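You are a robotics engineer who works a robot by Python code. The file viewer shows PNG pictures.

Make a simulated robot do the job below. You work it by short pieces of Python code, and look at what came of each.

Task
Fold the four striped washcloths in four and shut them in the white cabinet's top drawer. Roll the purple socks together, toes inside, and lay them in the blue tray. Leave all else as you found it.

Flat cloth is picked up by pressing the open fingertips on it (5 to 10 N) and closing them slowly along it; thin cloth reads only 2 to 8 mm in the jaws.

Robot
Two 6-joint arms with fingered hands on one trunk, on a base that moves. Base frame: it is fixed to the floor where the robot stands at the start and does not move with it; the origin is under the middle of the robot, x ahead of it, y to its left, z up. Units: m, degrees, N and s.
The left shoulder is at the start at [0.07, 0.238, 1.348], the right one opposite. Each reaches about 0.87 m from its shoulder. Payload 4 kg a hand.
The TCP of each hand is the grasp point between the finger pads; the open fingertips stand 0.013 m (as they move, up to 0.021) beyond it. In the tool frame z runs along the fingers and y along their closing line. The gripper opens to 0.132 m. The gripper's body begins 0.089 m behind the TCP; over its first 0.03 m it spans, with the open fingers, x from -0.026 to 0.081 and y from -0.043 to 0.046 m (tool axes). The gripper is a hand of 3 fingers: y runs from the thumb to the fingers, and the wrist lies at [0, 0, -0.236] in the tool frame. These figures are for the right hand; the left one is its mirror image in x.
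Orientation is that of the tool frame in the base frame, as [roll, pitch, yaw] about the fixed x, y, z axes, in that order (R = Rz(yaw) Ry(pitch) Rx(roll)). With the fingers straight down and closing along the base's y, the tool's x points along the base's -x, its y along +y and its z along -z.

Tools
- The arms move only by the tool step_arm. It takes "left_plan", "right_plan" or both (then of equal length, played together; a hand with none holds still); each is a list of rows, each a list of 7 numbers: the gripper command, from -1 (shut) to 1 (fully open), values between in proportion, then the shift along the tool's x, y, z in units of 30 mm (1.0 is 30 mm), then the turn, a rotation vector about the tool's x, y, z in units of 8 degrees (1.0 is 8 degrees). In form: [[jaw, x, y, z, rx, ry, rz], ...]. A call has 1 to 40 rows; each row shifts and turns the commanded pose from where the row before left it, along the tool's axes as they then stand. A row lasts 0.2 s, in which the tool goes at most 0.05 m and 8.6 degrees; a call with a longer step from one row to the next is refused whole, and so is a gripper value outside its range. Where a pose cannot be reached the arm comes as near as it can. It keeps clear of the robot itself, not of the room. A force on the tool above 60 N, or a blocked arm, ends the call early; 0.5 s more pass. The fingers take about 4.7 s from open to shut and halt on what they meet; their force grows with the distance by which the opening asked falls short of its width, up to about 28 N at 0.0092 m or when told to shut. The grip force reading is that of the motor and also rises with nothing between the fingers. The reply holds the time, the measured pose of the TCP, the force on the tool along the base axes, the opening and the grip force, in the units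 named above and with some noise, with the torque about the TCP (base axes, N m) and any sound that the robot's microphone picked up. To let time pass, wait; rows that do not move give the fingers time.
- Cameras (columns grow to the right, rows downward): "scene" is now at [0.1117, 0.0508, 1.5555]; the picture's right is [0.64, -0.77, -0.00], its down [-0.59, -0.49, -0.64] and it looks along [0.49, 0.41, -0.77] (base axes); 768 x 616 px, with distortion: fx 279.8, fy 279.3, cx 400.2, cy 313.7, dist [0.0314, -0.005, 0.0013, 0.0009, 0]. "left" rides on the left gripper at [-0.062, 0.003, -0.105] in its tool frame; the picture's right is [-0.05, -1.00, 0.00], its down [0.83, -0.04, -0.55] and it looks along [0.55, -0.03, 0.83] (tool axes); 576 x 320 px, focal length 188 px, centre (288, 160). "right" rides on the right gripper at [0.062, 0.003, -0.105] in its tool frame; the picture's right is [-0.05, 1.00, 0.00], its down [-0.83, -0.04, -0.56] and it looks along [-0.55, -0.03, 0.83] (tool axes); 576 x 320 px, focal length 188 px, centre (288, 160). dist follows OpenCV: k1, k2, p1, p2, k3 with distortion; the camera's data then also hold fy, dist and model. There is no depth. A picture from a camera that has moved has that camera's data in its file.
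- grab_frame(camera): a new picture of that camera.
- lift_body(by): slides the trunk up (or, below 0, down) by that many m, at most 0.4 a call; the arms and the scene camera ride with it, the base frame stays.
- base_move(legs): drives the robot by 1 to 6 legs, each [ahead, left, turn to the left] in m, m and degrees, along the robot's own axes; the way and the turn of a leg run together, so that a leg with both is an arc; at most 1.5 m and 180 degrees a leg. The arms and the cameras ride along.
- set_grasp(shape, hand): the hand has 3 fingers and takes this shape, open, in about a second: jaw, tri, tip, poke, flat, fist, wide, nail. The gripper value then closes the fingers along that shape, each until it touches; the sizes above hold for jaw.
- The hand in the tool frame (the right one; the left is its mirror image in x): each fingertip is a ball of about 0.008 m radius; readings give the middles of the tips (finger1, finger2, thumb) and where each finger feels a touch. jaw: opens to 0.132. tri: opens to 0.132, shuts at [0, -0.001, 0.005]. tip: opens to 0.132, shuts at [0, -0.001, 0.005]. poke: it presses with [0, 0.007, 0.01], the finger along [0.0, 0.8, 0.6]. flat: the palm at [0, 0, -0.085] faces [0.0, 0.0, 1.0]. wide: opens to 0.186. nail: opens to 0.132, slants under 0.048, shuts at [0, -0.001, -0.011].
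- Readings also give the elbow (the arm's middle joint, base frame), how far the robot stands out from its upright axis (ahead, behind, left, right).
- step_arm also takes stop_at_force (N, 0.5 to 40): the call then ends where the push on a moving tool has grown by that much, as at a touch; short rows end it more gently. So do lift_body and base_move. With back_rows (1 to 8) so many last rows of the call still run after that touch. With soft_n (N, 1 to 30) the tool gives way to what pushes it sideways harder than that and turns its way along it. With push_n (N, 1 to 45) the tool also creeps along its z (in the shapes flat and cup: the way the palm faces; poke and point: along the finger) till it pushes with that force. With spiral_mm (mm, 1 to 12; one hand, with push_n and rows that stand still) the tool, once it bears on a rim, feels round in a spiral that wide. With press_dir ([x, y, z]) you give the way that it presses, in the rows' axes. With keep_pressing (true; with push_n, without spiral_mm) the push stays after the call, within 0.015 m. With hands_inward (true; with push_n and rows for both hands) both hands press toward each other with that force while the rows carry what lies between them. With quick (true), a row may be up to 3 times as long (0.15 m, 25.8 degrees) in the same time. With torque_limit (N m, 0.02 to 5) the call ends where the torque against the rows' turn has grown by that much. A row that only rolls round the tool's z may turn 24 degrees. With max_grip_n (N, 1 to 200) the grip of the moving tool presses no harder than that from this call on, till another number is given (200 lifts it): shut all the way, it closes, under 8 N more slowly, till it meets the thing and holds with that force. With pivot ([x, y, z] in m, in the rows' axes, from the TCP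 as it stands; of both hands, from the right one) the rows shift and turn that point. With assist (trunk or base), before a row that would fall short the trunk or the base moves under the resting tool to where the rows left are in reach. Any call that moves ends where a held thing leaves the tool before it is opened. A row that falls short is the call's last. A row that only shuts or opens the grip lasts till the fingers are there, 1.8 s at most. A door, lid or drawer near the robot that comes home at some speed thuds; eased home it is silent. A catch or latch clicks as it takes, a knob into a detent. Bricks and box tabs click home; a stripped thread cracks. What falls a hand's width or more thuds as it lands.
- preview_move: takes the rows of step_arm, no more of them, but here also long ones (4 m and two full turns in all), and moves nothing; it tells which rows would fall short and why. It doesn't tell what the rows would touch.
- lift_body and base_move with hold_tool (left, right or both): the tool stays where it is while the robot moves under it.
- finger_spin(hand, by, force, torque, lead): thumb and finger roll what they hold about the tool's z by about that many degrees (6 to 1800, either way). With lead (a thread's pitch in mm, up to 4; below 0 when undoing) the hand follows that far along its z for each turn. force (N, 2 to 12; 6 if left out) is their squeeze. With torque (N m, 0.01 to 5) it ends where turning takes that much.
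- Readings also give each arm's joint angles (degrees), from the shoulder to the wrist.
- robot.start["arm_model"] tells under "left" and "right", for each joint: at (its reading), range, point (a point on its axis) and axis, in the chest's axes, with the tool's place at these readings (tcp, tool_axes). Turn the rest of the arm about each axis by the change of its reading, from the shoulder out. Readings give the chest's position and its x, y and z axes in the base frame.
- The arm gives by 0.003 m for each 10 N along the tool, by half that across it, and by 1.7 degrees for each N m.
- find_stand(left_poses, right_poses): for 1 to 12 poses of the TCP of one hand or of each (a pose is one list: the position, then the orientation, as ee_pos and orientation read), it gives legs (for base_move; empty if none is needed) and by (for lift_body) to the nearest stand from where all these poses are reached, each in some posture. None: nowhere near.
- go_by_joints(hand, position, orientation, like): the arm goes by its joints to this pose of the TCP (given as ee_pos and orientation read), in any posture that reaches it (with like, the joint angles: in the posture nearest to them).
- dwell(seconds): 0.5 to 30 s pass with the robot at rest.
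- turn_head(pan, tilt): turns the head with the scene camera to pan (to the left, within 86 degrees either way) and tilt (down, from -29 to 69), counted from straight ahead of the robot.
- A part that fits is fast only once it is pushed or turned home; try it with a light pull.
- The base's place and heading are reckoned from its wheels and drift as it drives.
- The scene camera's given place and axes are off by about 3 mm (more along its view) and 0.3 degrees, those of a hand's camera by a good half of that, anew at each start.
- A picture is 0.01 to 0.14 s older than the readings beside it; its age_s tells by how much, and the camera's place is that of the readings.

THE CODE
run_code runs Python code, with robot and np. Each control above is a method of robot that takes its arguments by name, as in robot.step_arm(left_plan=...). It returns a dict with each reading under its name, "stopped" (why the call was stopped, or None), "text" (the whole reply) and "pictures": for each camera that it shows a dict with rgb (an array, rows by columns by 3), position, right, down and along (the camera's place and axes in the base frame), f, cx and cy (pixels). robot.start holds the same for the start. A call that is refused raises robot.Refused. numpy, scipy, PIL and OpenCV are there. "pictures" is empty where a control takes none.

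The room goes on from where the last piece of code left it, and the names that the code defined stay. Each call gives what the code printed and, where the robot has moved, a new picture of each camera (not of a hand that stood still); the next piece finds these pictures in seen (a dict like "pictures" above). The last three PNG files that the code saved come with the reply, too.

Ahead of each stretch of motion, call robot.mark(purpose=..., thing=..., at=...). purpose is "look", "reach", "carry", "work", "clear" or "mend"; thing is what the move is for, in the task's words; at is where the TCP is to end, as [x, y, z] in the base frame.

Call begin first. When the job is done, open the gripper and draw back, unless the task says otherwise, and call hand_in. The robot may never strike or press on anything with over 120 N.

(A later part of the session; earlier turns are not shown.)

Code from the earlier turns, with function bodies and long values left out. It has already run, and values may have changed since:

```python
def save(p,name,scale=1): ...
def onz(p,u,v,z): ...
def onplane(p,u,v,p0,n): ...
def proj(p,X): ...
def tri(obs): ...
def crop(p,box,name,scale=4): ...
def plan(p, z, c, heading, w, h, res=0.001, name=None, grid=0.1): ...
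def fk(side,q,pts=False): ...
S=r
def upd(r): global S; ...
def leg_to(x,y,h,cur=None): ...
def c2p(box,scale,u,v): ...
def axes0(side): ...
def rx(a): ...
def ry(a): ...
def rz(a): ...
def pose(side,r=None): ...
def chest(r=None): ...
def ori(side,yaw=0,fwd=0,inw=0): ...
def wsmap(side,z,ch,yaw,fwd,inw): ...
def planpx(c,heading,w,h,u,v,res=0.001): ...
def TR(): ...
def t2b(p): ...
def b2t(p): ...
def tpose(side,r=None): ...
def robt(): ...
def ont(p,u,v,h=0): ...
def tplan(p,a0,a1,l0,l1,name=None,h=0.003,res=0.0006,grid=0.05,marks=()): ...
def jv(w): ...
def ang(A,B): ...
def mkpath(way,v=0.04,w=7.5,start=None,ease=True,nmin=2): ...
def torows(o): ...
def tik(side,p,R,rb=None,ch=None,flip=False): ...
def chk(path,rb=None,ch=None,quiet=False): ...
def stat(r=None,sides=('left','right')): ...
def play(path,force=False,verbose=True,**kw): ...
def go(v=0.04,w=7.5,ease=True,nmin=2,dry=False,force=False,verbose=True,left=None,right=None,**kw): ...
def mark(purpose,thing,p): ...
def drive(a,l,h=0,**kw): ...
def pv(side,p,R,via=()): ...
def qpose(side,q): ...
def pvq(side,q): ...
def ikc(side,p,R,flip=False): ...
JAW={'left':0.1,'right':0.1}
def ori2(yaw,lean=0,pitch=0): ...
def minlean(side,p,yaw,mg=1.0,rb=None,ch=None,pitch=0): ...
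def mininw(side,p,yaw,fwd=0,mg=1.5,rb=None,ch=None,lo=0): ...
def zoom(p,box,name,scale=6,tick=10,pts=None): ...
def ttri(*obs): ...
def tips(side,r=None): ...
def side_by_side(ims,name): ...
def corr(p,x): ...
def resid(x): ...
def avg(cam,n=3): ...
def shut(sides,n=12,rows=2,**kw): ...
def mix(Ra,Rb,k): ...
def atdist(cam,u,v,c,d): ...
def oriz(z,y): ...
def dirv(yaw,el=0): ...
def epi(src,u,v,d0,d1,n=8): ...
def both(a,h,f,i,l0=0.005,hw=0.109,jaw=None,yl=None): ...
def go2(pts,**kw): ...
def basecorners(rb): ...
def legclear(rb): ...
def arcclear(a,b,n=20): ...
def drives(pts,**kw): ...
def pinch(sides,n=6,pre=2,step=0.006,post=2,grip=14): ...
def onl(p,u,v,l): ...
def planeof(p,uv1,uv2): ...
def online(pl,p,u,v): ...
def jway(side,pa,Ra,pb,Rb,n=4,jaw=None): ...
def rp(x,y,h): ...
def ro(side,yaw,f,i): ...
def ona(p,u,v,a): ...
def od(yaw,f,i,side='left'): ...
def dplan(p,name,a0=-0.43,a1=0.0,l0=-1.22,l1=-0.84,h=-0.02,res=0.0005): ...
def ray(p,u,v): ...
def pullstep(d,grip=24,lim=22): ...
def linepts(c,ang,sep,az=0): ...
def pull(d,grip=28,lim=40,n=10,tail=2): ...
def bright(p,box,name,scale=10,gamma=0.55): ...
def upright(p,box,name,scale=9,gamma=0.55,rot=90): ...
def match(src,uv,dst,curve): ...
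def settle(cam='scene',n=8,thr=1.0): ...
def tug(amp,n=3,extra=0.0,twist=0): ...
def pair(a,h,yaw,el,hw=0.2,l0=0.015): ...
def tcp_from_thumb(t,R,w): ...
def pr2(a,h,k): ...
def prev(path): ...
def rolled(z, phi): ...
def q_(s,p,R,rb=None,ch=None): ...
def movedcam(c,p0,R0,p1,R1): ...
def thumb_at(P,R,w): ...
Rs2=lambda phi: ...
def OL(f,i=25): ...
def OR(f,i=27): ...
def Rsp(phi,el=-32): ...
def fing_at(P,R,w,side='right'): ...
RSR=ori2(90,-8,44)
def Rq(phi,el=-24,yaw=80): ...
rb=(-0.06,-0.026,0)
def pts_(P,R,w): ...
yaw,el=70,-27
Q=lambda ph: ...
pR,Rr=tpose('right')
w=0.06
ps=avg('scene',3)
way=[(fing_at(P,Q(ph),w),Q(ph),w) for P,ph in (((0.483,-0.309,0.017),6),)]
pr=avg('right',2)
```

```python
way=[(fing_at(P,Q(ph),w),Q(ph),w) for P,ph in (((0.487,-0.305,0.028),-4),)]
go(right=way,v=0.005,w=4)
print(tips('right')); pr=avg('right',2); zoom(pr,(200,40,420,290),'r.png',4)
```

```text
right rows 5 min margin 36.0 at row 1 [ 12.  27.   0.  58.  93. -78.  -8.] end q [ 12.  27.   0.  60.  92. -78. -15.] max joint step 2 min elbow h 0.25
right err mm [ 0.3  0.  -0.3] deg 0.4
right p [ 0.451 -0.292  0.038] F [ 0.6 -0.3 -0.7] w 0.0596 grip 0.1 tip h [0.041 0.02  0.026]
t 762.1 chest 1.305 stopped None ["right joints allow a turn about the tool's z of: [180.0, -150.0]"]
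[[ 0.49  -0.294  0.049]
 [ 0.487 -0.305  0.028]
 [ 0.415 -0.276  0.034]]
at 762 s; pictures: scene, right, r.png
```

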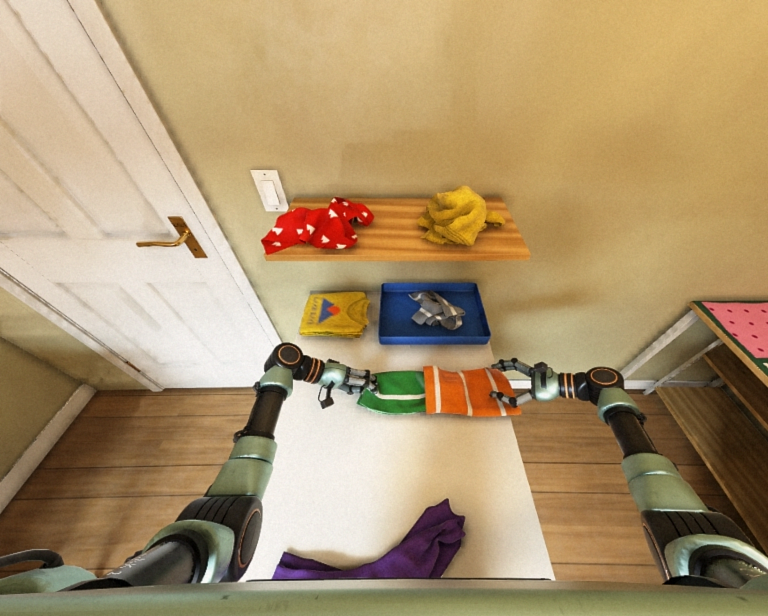

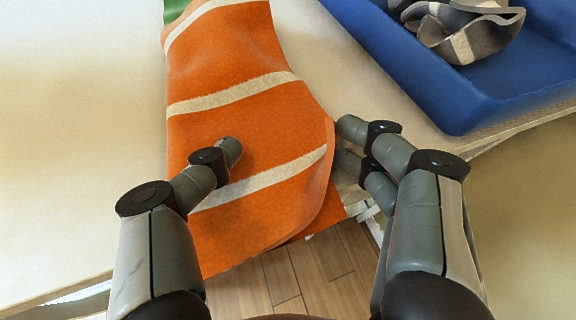

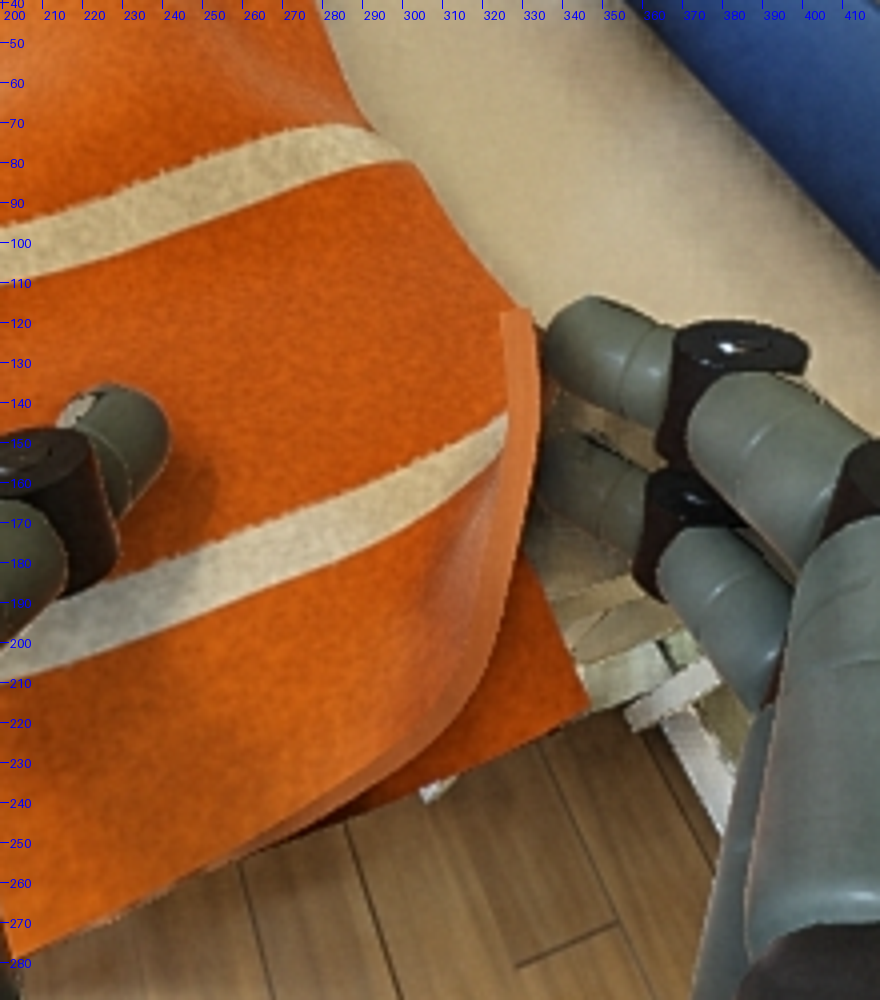

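```python
print(ont(pr,346,216,0.0),ont(pr,202,279,0.004),ont(pr,330,180,0.004))
w=0.064
way=[(fing_at(P,Q(ph),w),Q(ph),w) for P,ph in (((0.474,-0.305,0.024),-3),((0.466,-0.305,0.018),-4))]
go(right=way,v=0.005,w=4,verbose=False)
r=go(right=[(fing_at((0.466,-0.305,0.008),Q(-4),w),Q(-4),w)],v=0.003,ease=False,stop_at_force=4)
print(tips('right')); pr=avg('right',2); zoom(pr,(170,40,420,290),'r.png',4)
print([ (k,S[k]) for k in S if 'touch' in k and 'right' in k])
```

```text
[ 0.48  -0.337  0.   ] [ 0.376 -0.341  0.004] [ 0.48  -0.308  0.004]
right rows 4 min margin 36.2 at row 4 [  8.  27.   0.  60.  94. -77. -18.] end q [  8.  27.   0.  60.  94. -77. -18.] max joint step 1 min elbow h 0.25
right err mm [-0.2 -0.1  6.1] deg 0.5
right p [ 0.427 -0.291  0.024] F [ 0.  -0.9  1.8] w 0.0633 grip 0.0 tip h [0.027 0.006 0.012]
t 765.4 chest 1.305 stopped stopped in row 4 (right hand): the force on the tool changed by as much as was asked; the commanded pose now lies on the row's line, as far along as the tool got ["right joints allow a turn about the tool's z of: [180.0, -150.0]", "stopped in row 4 (right hand): the force on the tool changed by as much as was asked; the commanded pose now lies on the row's line, as far along as the tool got"]
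[[ 0.467 -0.294  0.035]
 [ 0.466 -0.305  0.015]
 [ 0.39  -0.276  0.02 ]]
[]
at 765 s; pictures: scene, right, r.png
```

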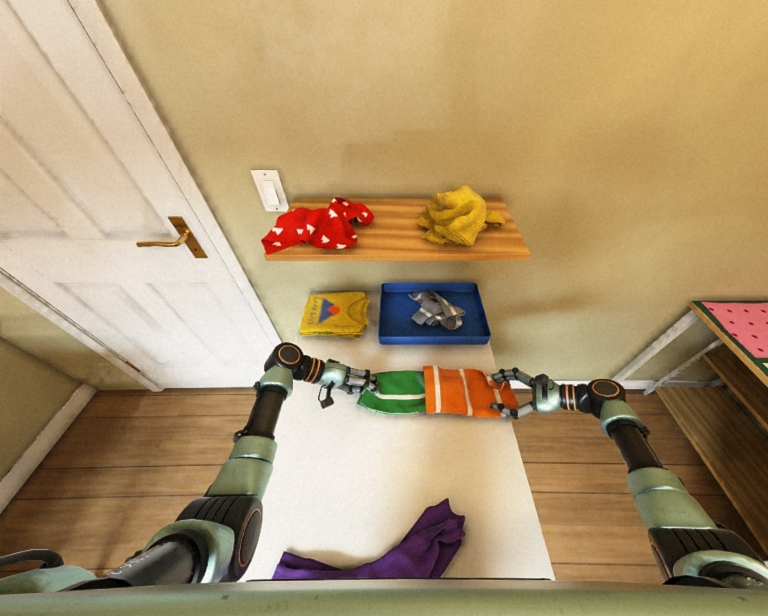

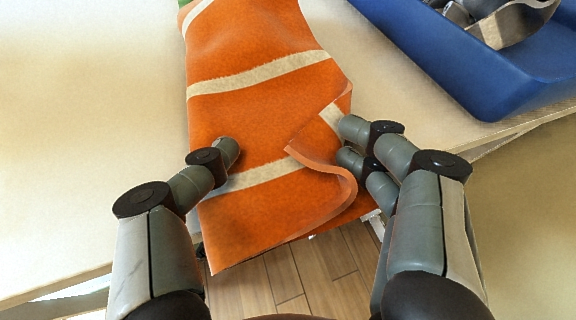

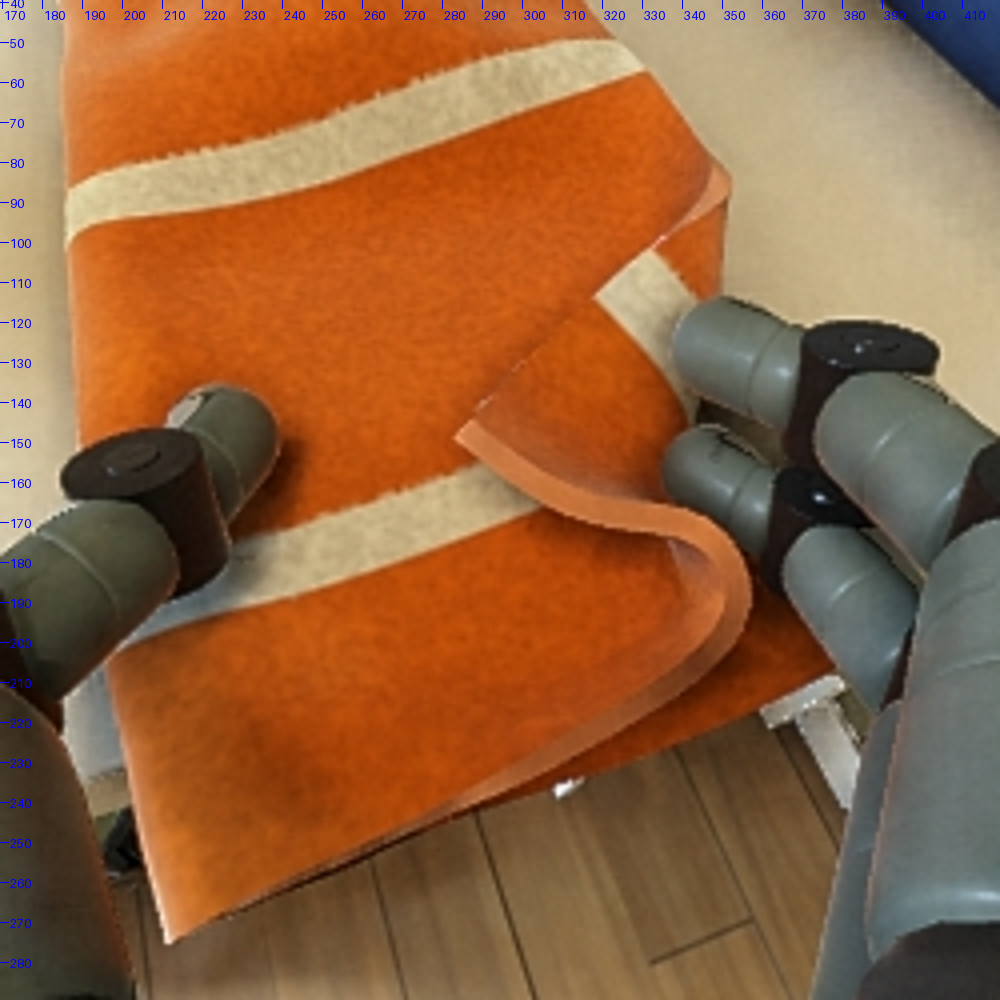

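```python
PF=np.array([0.466,-0.305,0.0115])
def phi_for(w,dh,el=-27):  # thumb dh above the lower finger
    from scipy.optimize import brentq
    f=lambda ph:(Q(ph)@(np.array([0,-w/2-0.009,0.004])-min([np.array([sx*0.012,w/2+0.008,0.005]) for sx in (1,-1)],key=lambda v:(Q(ph)@v)[2])))[2]-dh
    return brentq(f,-40,20)
way=[]
for w_,yw in ((0.064,70),(0.078,73),(0.094,76)):
    Q=lambda ph,yw=yw: Rq(ph,-27,yw)
    ph=phi_for(w_,0.0035); way.append((fing_at(PF,Q(ph),w_),Q(ph),w_))
go(right=way,v=0.0025,w=1.5,ease=False)
print(tips('right')); pr=avg('right',2); zoom(pr,(130,40,420,290),'r.png',4)
```

```text
right rows 8 min margin 32.4 at row 8 [ 10.  27.   0.  59.  92. -83. -21.] end q [ 10.  27.   0.  59.  92. -83. -21.] max joint step 2 min elbow h 0.25
right err mm [-0.1  0.1  0. ] deg 0.4
right p [ 0.412 -0.292  0.021] F [0.1 0.2 1.7] w 0.0969 grip 2.6 tip h [0.025 0.003 0.007]
t 767.4 chest 1.305 stopped None ["right joints allow a turn about the tool's z of: [190.0, -150.0]"]
[[ 0.467 -0.294  0.033]
 [ 0.47  -0.307  0.011]
 [ 0.352 -0.276  0.015]]
at 768 s; pictures: scene, right, r.png
```

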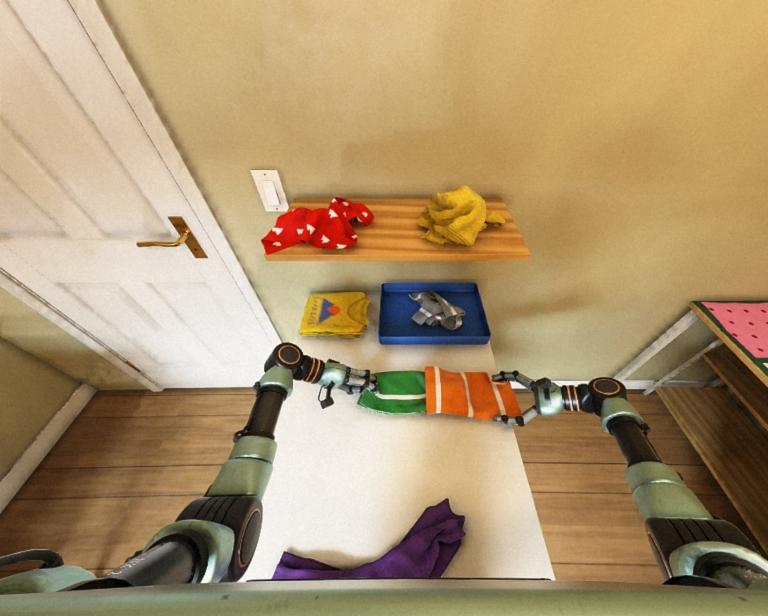

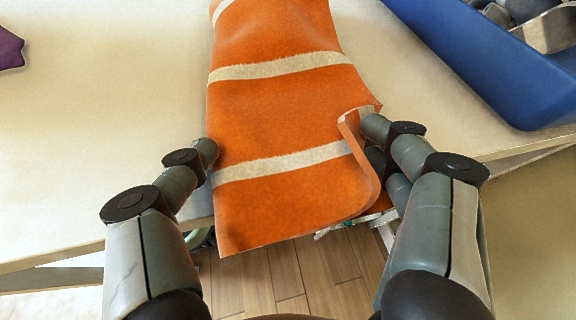

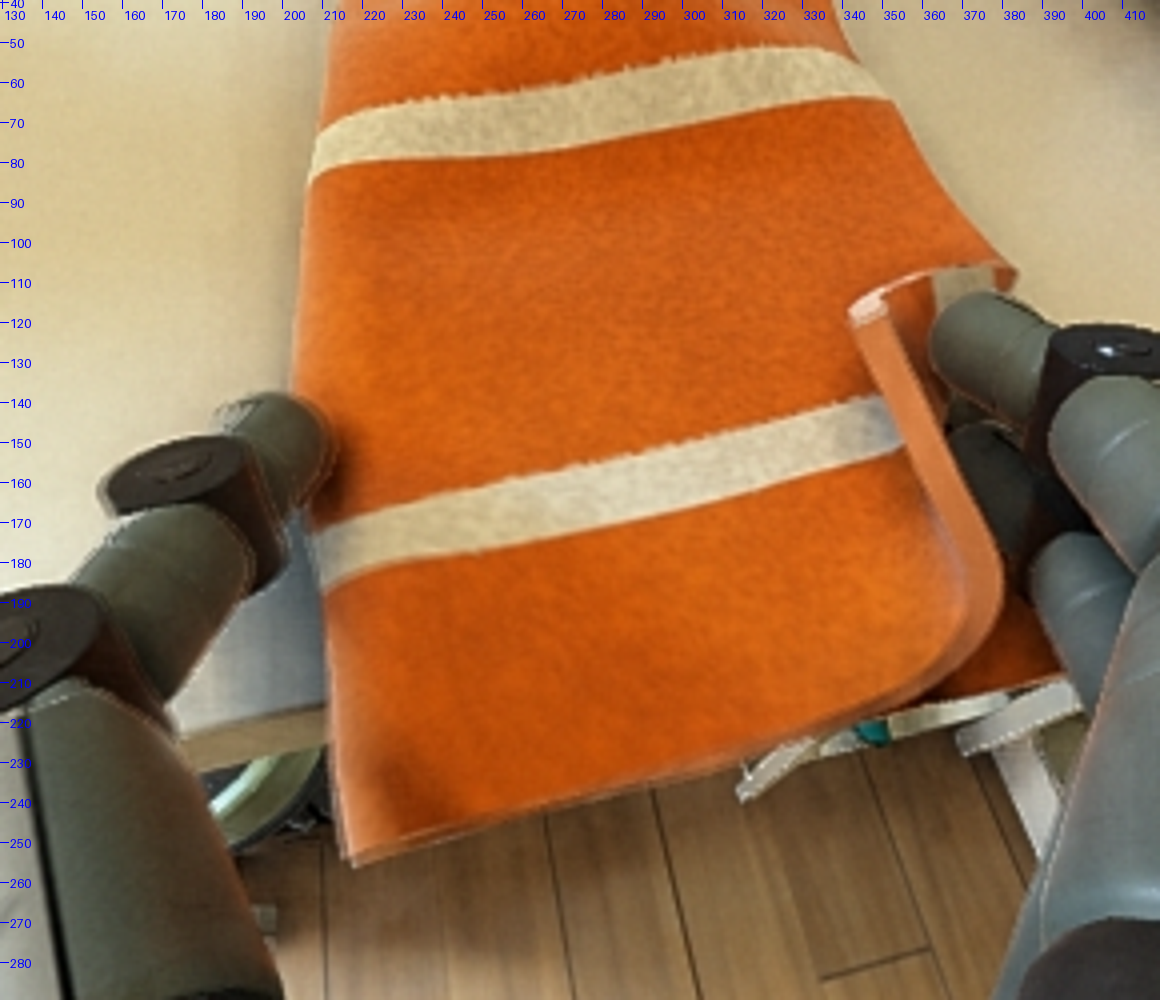

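```python
print('fold end',ont(pr,217,256,0.004),'fold s3',ont(pr,208,180,0.006),'fold s2',ont(pr,207,80,0.012),'far s2',ont(pr,347,58,0.02),'low edge',ont(pr,393,209,0.0),ont(pr,360,214,0.0))
pR,Rr=tpose('right')
go(right=[(pR+[0,0,-0.003],Rr,0.094)],nmin=3)
ps=avg('scene',4); tplan(ps,0.30,0.56,-0.40,0.12,'a.png',h=0.008,res=0.0005)
print(tips('right'))
```

```text
fold end [ 0.358 -0.341  0.004] fold s3 [ 0.355 -0.294  0.006] fold s2 [ 0.359 -0.198  0.012] far s2 [ 0.488 -0.205  0.02 ] low edge [ 0.472 -0.34   0.   ] [ 0.449 -0.338  0.   ]
right rows 3 min margin 32.3 at row 3 [ 10.  27.   0.  57.  92. -83. -22.] end q [ 10.  27.   0.  57.  92. -83. -22.] max joint step 0 min elbow h 0.25
right err mm [ 1.3 -0.   2.6] deg 0.5
right p [ 0.413 -0.292  0.02 ] F [ 1.  -1.2  6.6] w 0.0756 grip 1.0 tip h [0.024 0.003 0.007]
t 769.1 chest 1.305 stopped None ["right joints allow a turn about the tool's z of: [190.0, -150.0]"]
[[ 0.457 -0.29   0.032]
 [ 0.46  -0.304  0.011]
 [ 0.369 -0.279  0.015]]
at 769 s; pictures: scene, right, a.png
```

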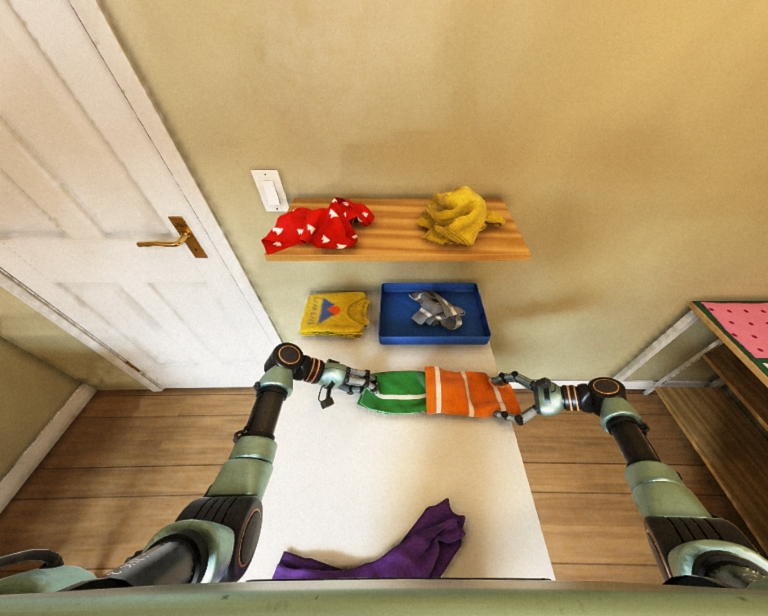

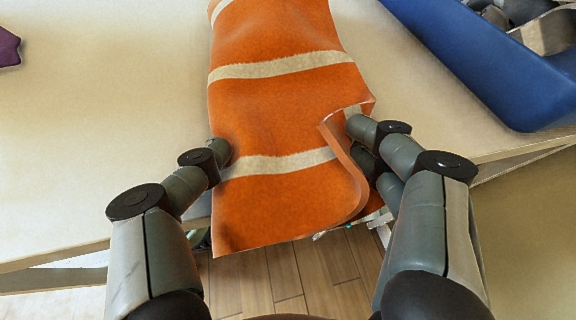

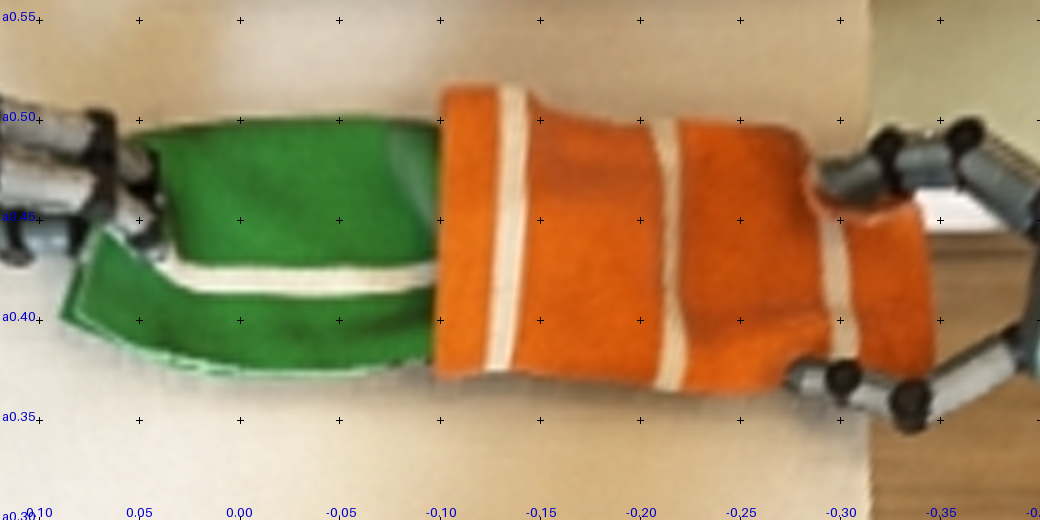

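```python
pR,Rr=tpose('right'); JAW['right']=S['right_width']
mark('reach','orange washcloth',thumb_at((0.422,-0.362,-0.019),RSR,0.058))
way=[(pR+[0.003,0,0.012],Rr,0.076),(pR+[0.05,-0.015,0.018],Rr,0.076),([0.455,-0.36,0.035],mix(Rr,RSR,0.45),0.07),(thumb_at((0.422,-0.366,-0.019),RSR,0.058),RSR,0.058)]
for k in range(2):
    r=go(right=way,v=0.018)
    if not r['stopped']: break
    JAW['right']=S['right_width']; way=way[1:]
pr=avg('right',3); zoom(pr,(200,20,420,260),'r.png',4)
ps=avg('scene',4); tplan(ps,0.30,0.56,-0.40,0.12,'a.png',h=0.008,res=0.0005)
```

```text
right rows 20 min margin 6.7 at row 10 [ 34.  28.   0.  27.  78. -93. -69.] end q [  14.   29.    0.   62.   73.  -86. -113.] max joint step 9 min elbow h 0.25
right err mm [-1.1 -0.2 -3.7] deg 0.5
right p [ 0.417 -0.342  0.006] F [ 0.4 -0.2 -0.3] w 0.0585 grip 0.0 tip h [ 0.019  0.022 -0.03 ]
t 773.5 chest 1.305 stopped None ["right joints allow a turn about the tool's z of: [280.0, -60.0]"]
at 774 s; pictures: scene, right, r.png, a.png
```

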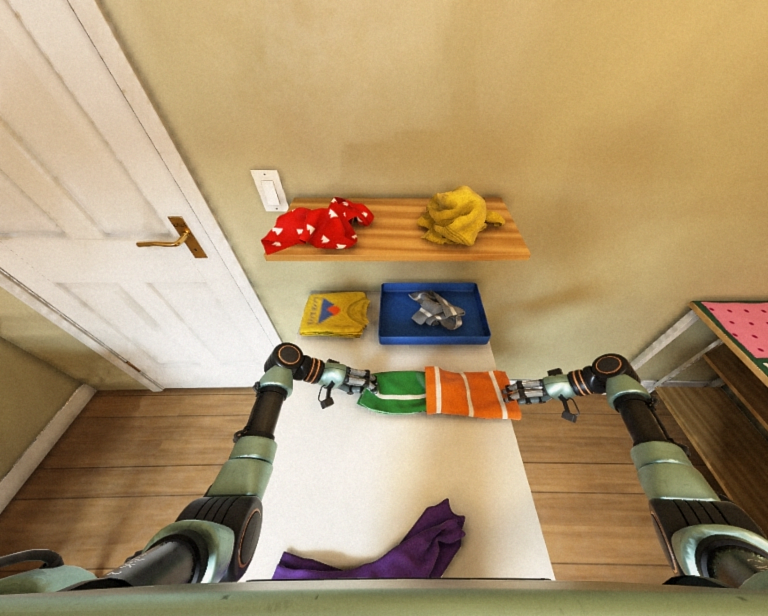

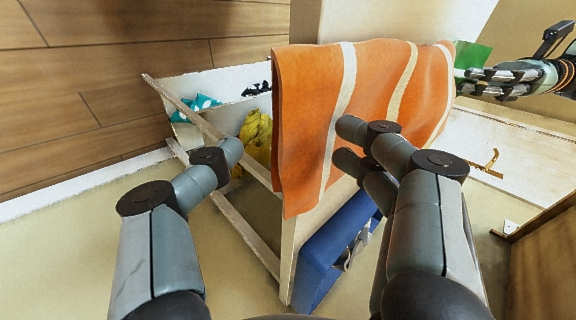

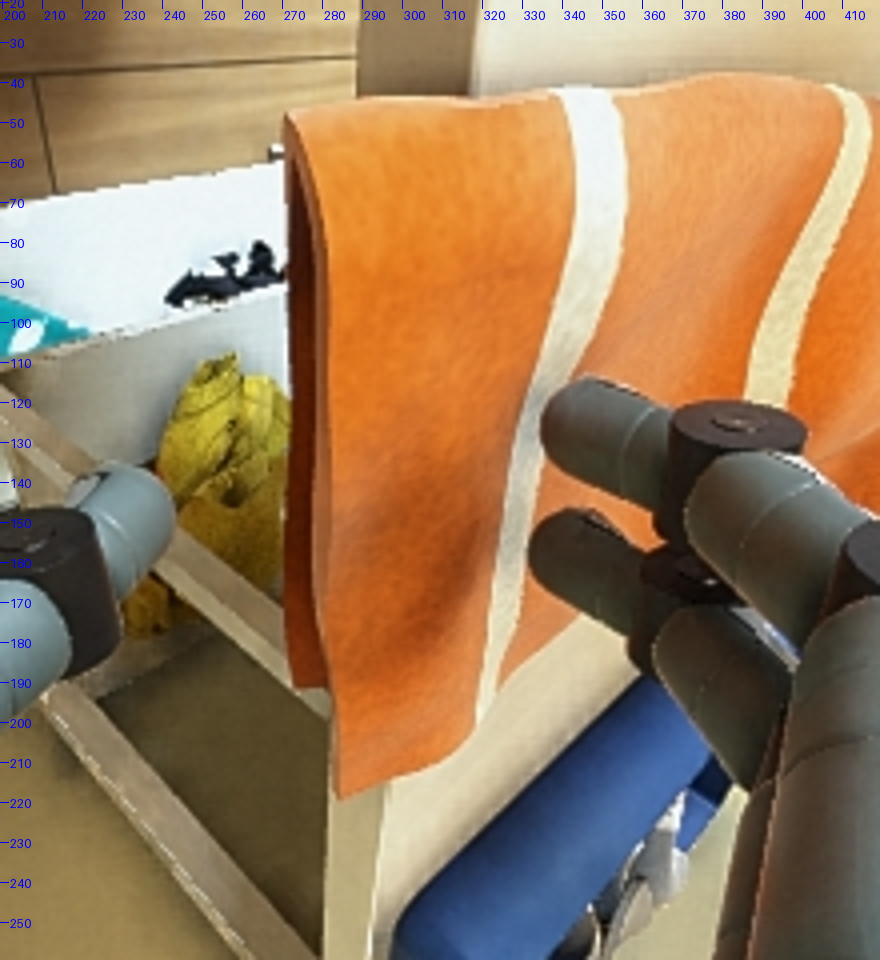

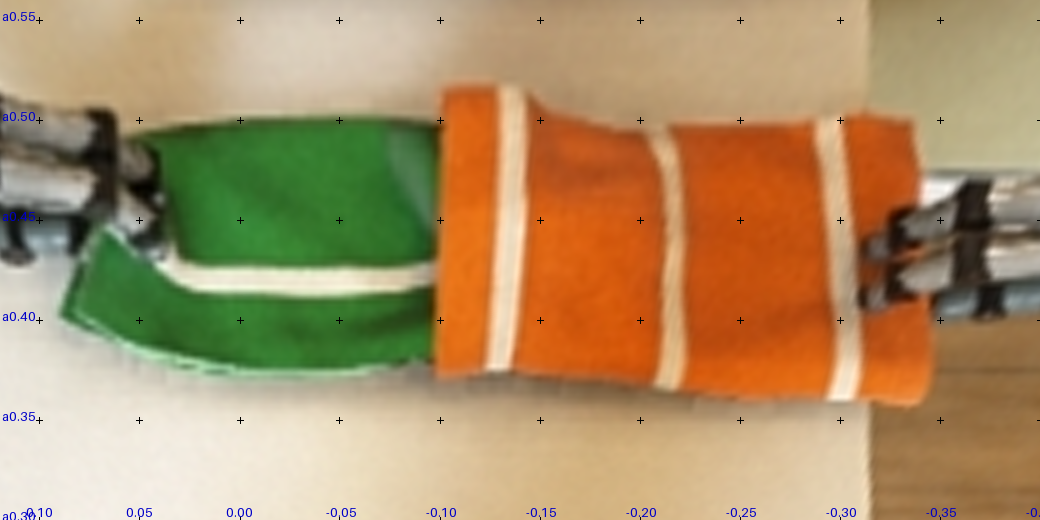

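```python
A=0.422
way=[(thumb_at((A,l,h),RSR,w_),RSR,w_) for l,h,w_ in ((-0.35,-0.021,0.058),(-0.3275,-0.021,0.058),(-0.327,0.004,0.052),(-0.319,0.0125,0.04),(-0.313,0.0135,0.028))]
go(right=way,v=0.009)
pr=avg('right',2); save(pr,'r.png',2); print(tips('right'))
```

```text
right rows 13 min margin 28.3 at row 10 [  10.   28.    0.   73.   72.  -87. -104.] end q [  11.   27.    0.   73.   71.  -87. -105.] max joint step 2 min elbow h 0.25
right err mm [-0.5 -4.1  0.8] deg 0.4
right p [ 0.419 -0.303  0.033] F [-0.6 -7.2  1.2] w 0.0392 grip 4.6 tip h [0.037 0.04  0.001]
t 776.6 chest 1.305 stopped None ['right_touch: [-, -, [-0.0005, -0.033, 0.0129]]', "right joints allow a turn about the tool's z of: [270.0, -60.0]"]
[[ 0.405 -0.283  0.045]
 [ 0.429 -0.283  0.047]
 [ 0.422 -0.322  0.009]]
at 777 s; pictures: scene, right, r.png
```

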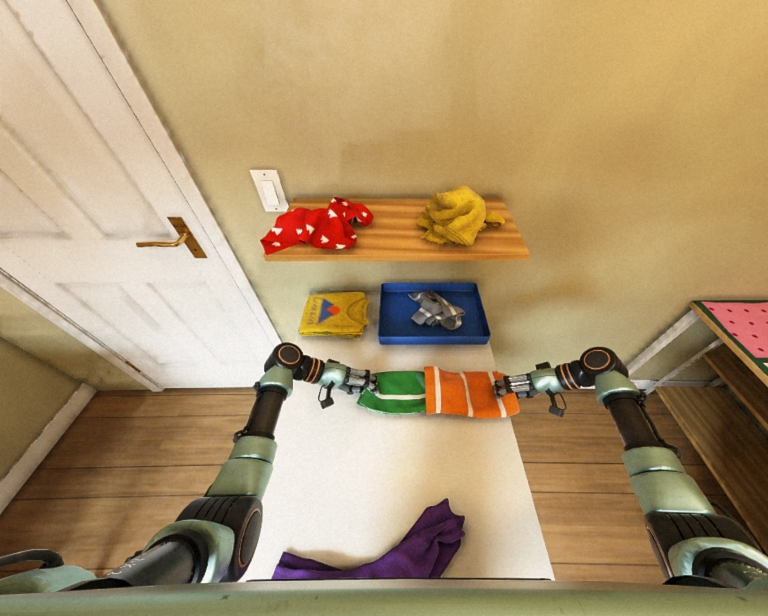

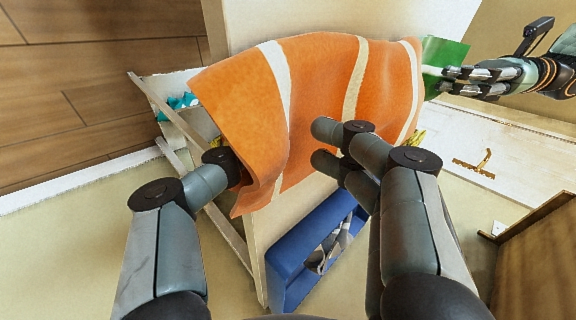

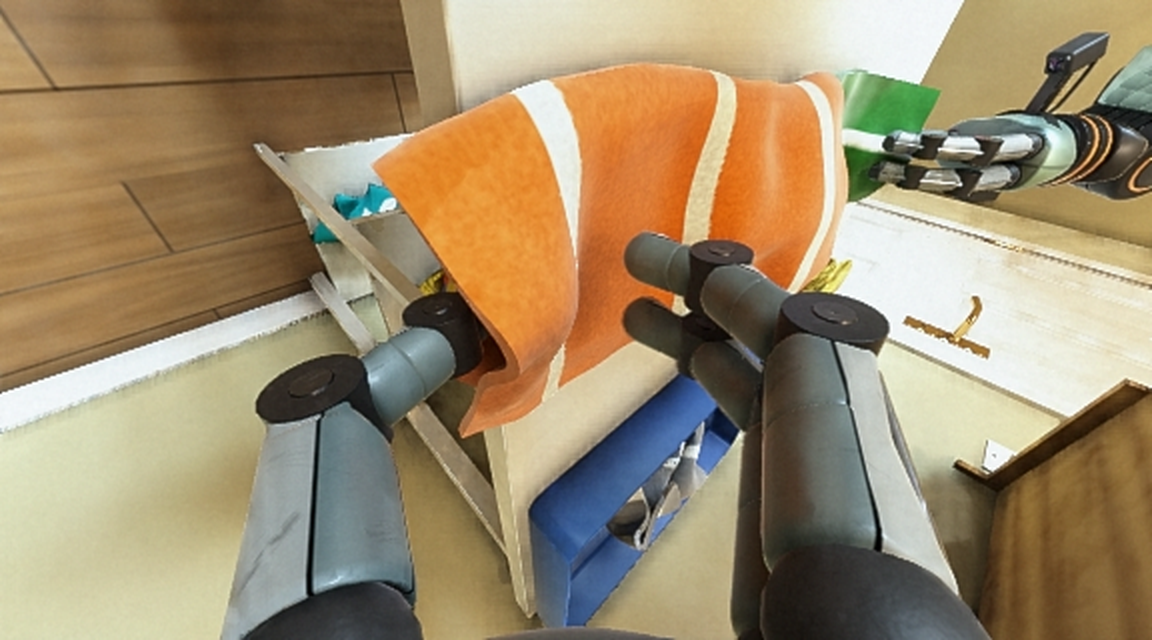

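```python
pr=avg('right',3); zoom(pr,(170,60,320,230),'r0.png',6)
pR,Rr=tpose('right')
rr=Rr.T@np.array([0,-0.006,0.007])/0.03
r=upd(robot.step_arm(right_plan=[[jv(0.04),*map(float,rr/2),0,0,0]]*2+[[jv(0.04),0,0,0,0,0,0]])); JAW['right']=0.04
stat(r,('right',)); print(tips('right'))
pr=avg('right',3); zoom(pr,(170,60,320,230),'r.png',6)
```

```text
right p [ 0.419 -0.305  0.039] F [ 0.3  0.1 -0.4] w 0.0398 grip 0.2 tip h [0.045 0.049 0.009]
t 780.8 chest 1.305 stopped None ["right joints allow a turn about the tool's z of: [270.0, -60.0]"]
[[ 0.406 -0.281  0.053]
 [ 0.429 -0.281  0.057]
 [ 0.422 -0.323  0.017]]
at 781 s; pictures: scene, right, r0.png, r.png
```

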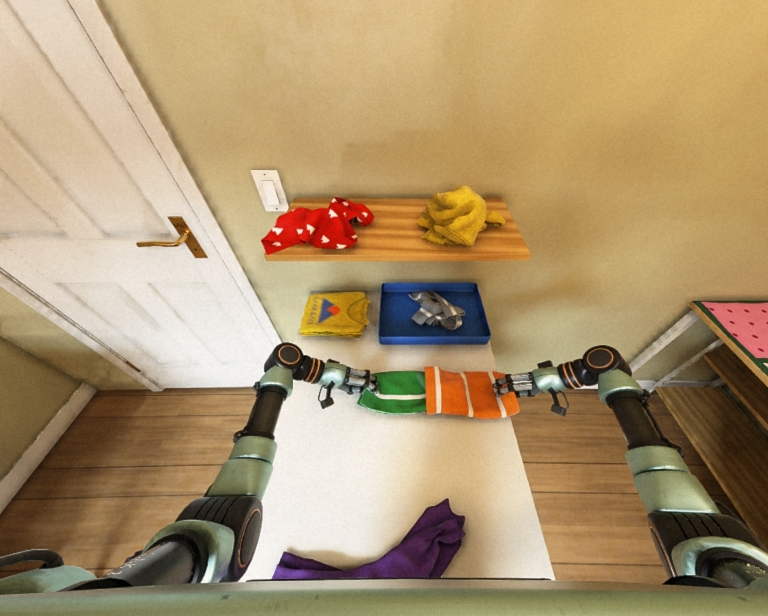

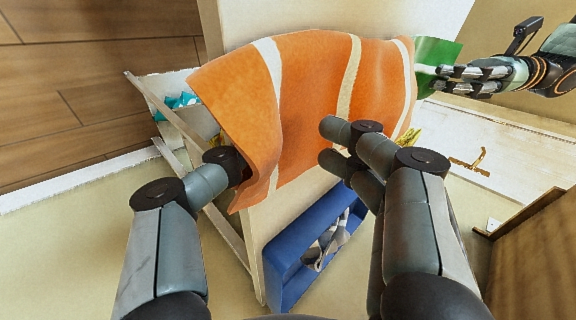

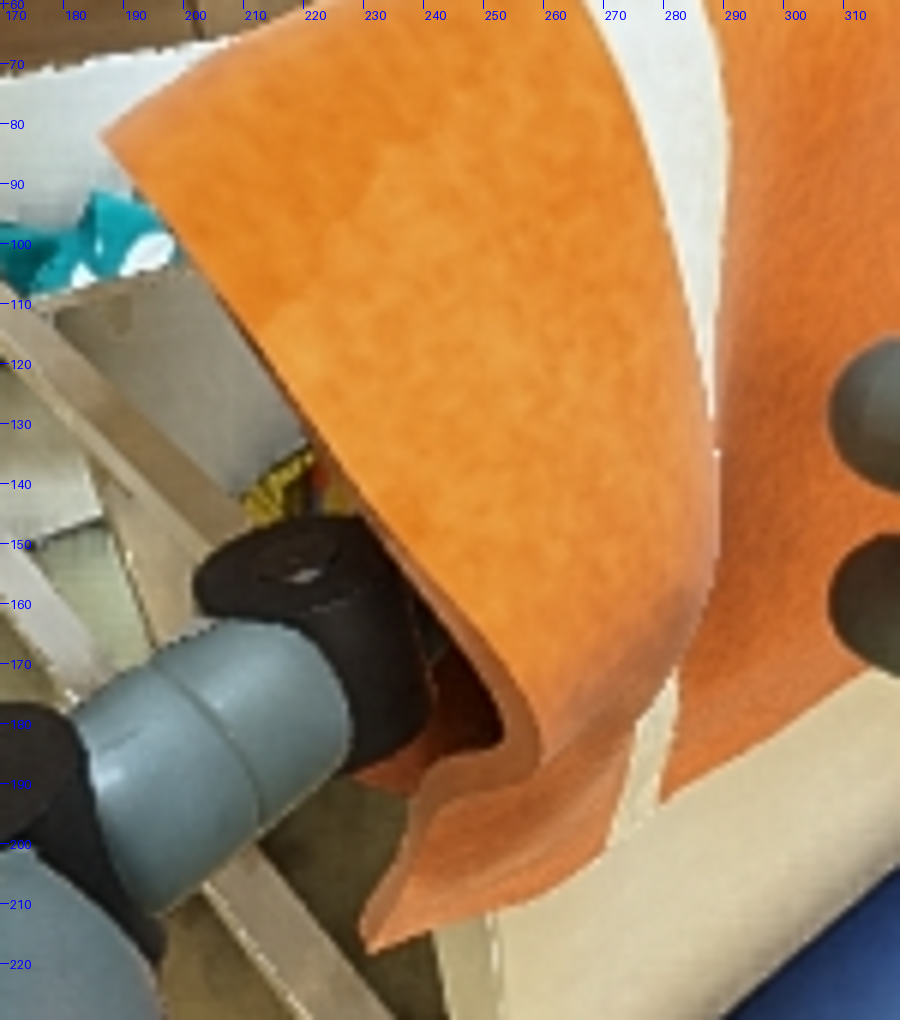

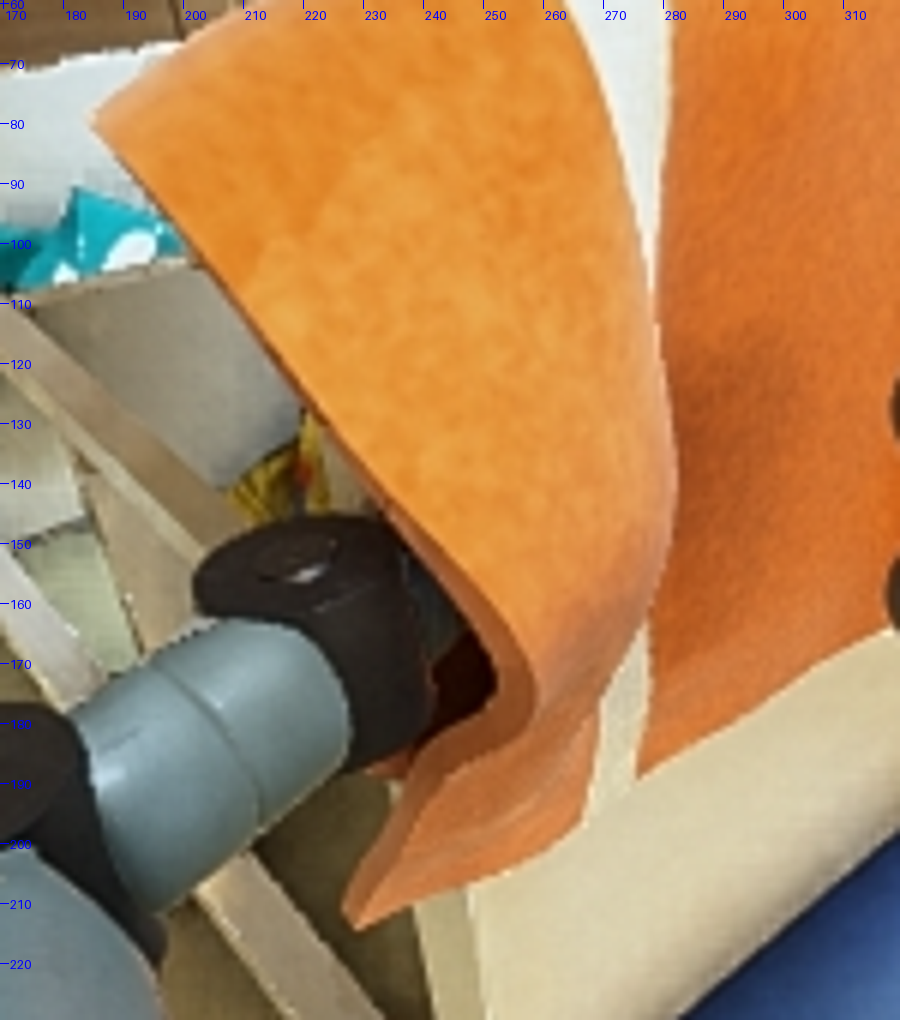

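```python
mark('mend','orange washcloth',thumb_at((0.40,-0.36,-0.022),RSR,0.058))
A=0.412
go(right=[(thumb_at((0.42,-0.355,0.012),RSR,0.05),RSR,0.05),(thumb_at((A,-0.362,-0.024),RSR,0.062),RSR,0.062)],v=0.012)
pr=avg('right',3); zoom(pr,(200,20,420,260),'r.png',4); print(tips('right'))
tplan(pr,0.33,0.53,-0.40,-0.2,'b.png',h=0.001,res=0.0003,marks=tips('right'))
```

```text
right rows 8 min margin 27.7 at row 3 [  11.   31.    0.   70.   75.  -87. -107.] end q [  11.   30.    0.   65.   74.  -85. -112.] max joint step 2 min elbow h 0.26
right err mm [-0.5 -0.4  0. ] deg 0.2
right p [ 0.407 -0.336  0.006] F [ 0.2 -0.  -0.2] w 0.0619 grip 0.1 tip h [ 0.02   0.023 -0.032]
t 782.8 chest 1.305 stopped None ["right joints allow a turn about the tool's z of: [280.0, -60.0]"]
[[ 0.392 -0.304  0.028]
 [ 0.415 -0.305  0.031]
 [ 0.412 -0.362 -0.024]]
at 783 s; pictures: scene, right, r.png, b.png
```

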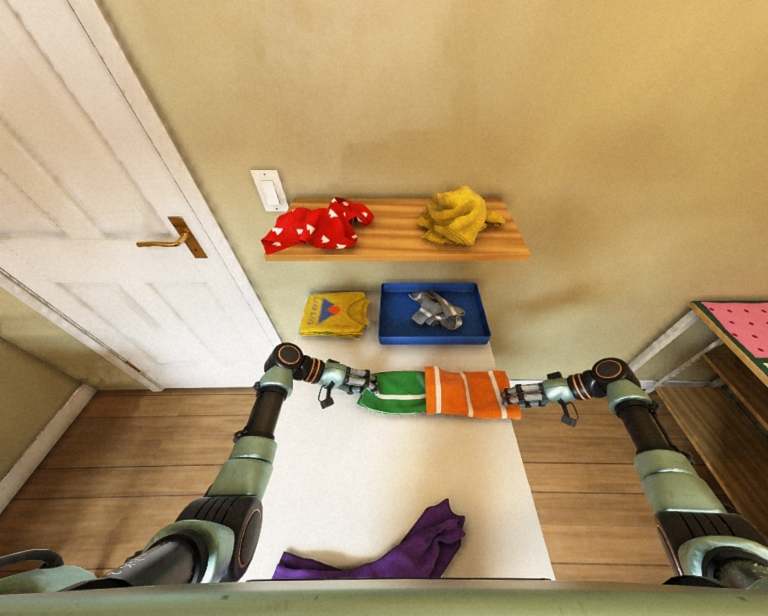

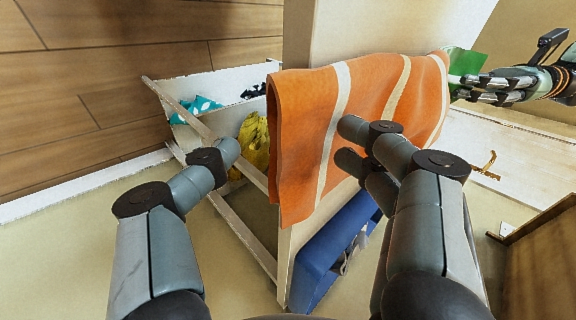

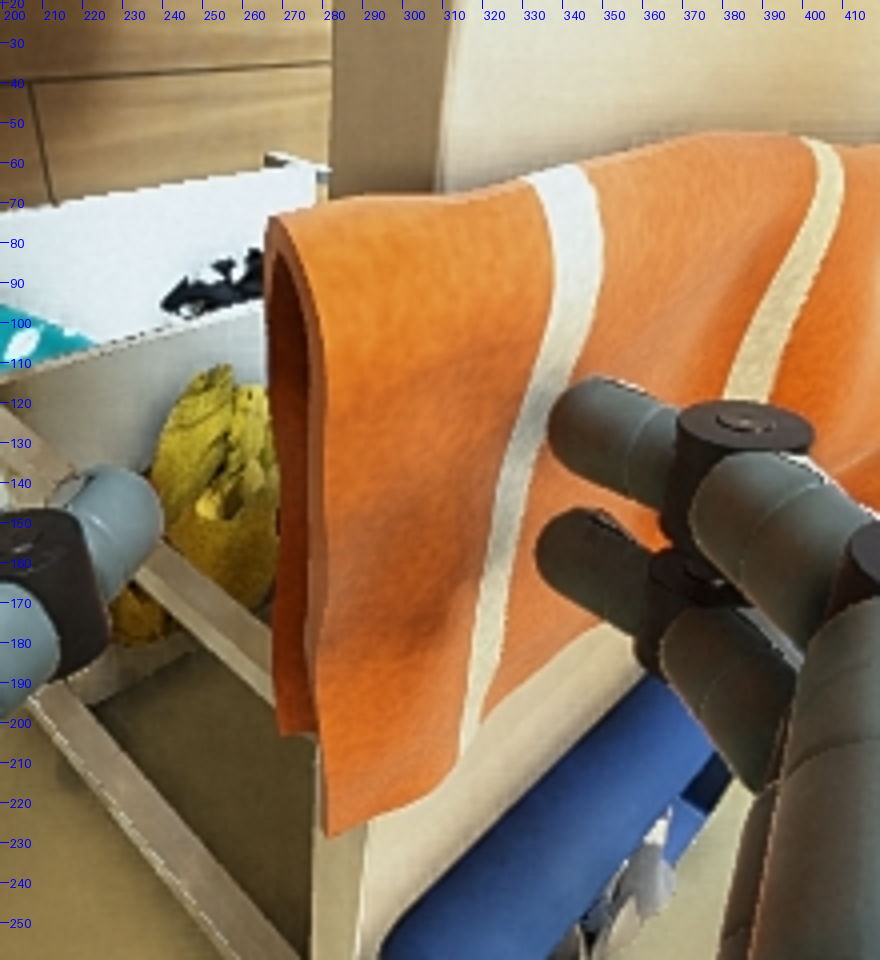

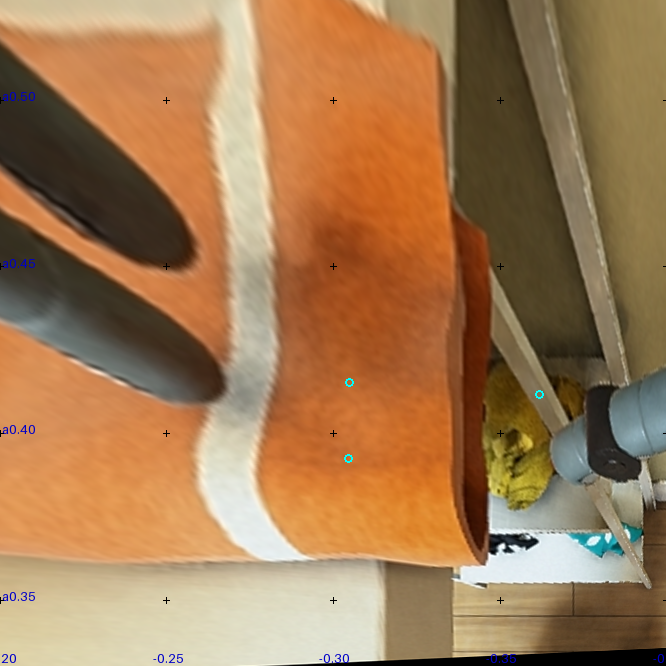

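```python
A=0.405
way=[(thumb_at((A,l,h),RSR,w_),RSR,w_) for l,h,w_ in ((-0.35,-0.027,0.064),(-0.3265,-0.027,0.064),(-0.3265,-0.002,0.064))]
go(right=way,v=0.009)
pr=avg('right',3); zoom(pr,(170,20,390,260),'r.png',4); print(tips('right'))
```

```text
right rows 10 min margin 29.7 at row 10 [   7.   28.    0.   76.   73.  -85. -104.] end q [   7.   28.    0.   76.   73.  -85. -104.] max joint step 2 min elbow h 0.25
right err mm [-0.2 -0.5  0.4] deg 0.3
right p [ 0.4   -0.3    0.029] F [ 0.3  0.1 -0.5] w 0.0633 grip 0.0 tip h [ 0.043  0.046 -0.009]
t 785.0 chest 1.305 stopped None ["right joints allow a turn about the tool's z of: [270.0, -60.0]"]
[[ 0.385 -0.268  0.051]
 [ 0.408 -0.269  0.054]
 [ 0.405 -0.327 -0.001]]
at 785 s; pictures: scene, right, r.png
```

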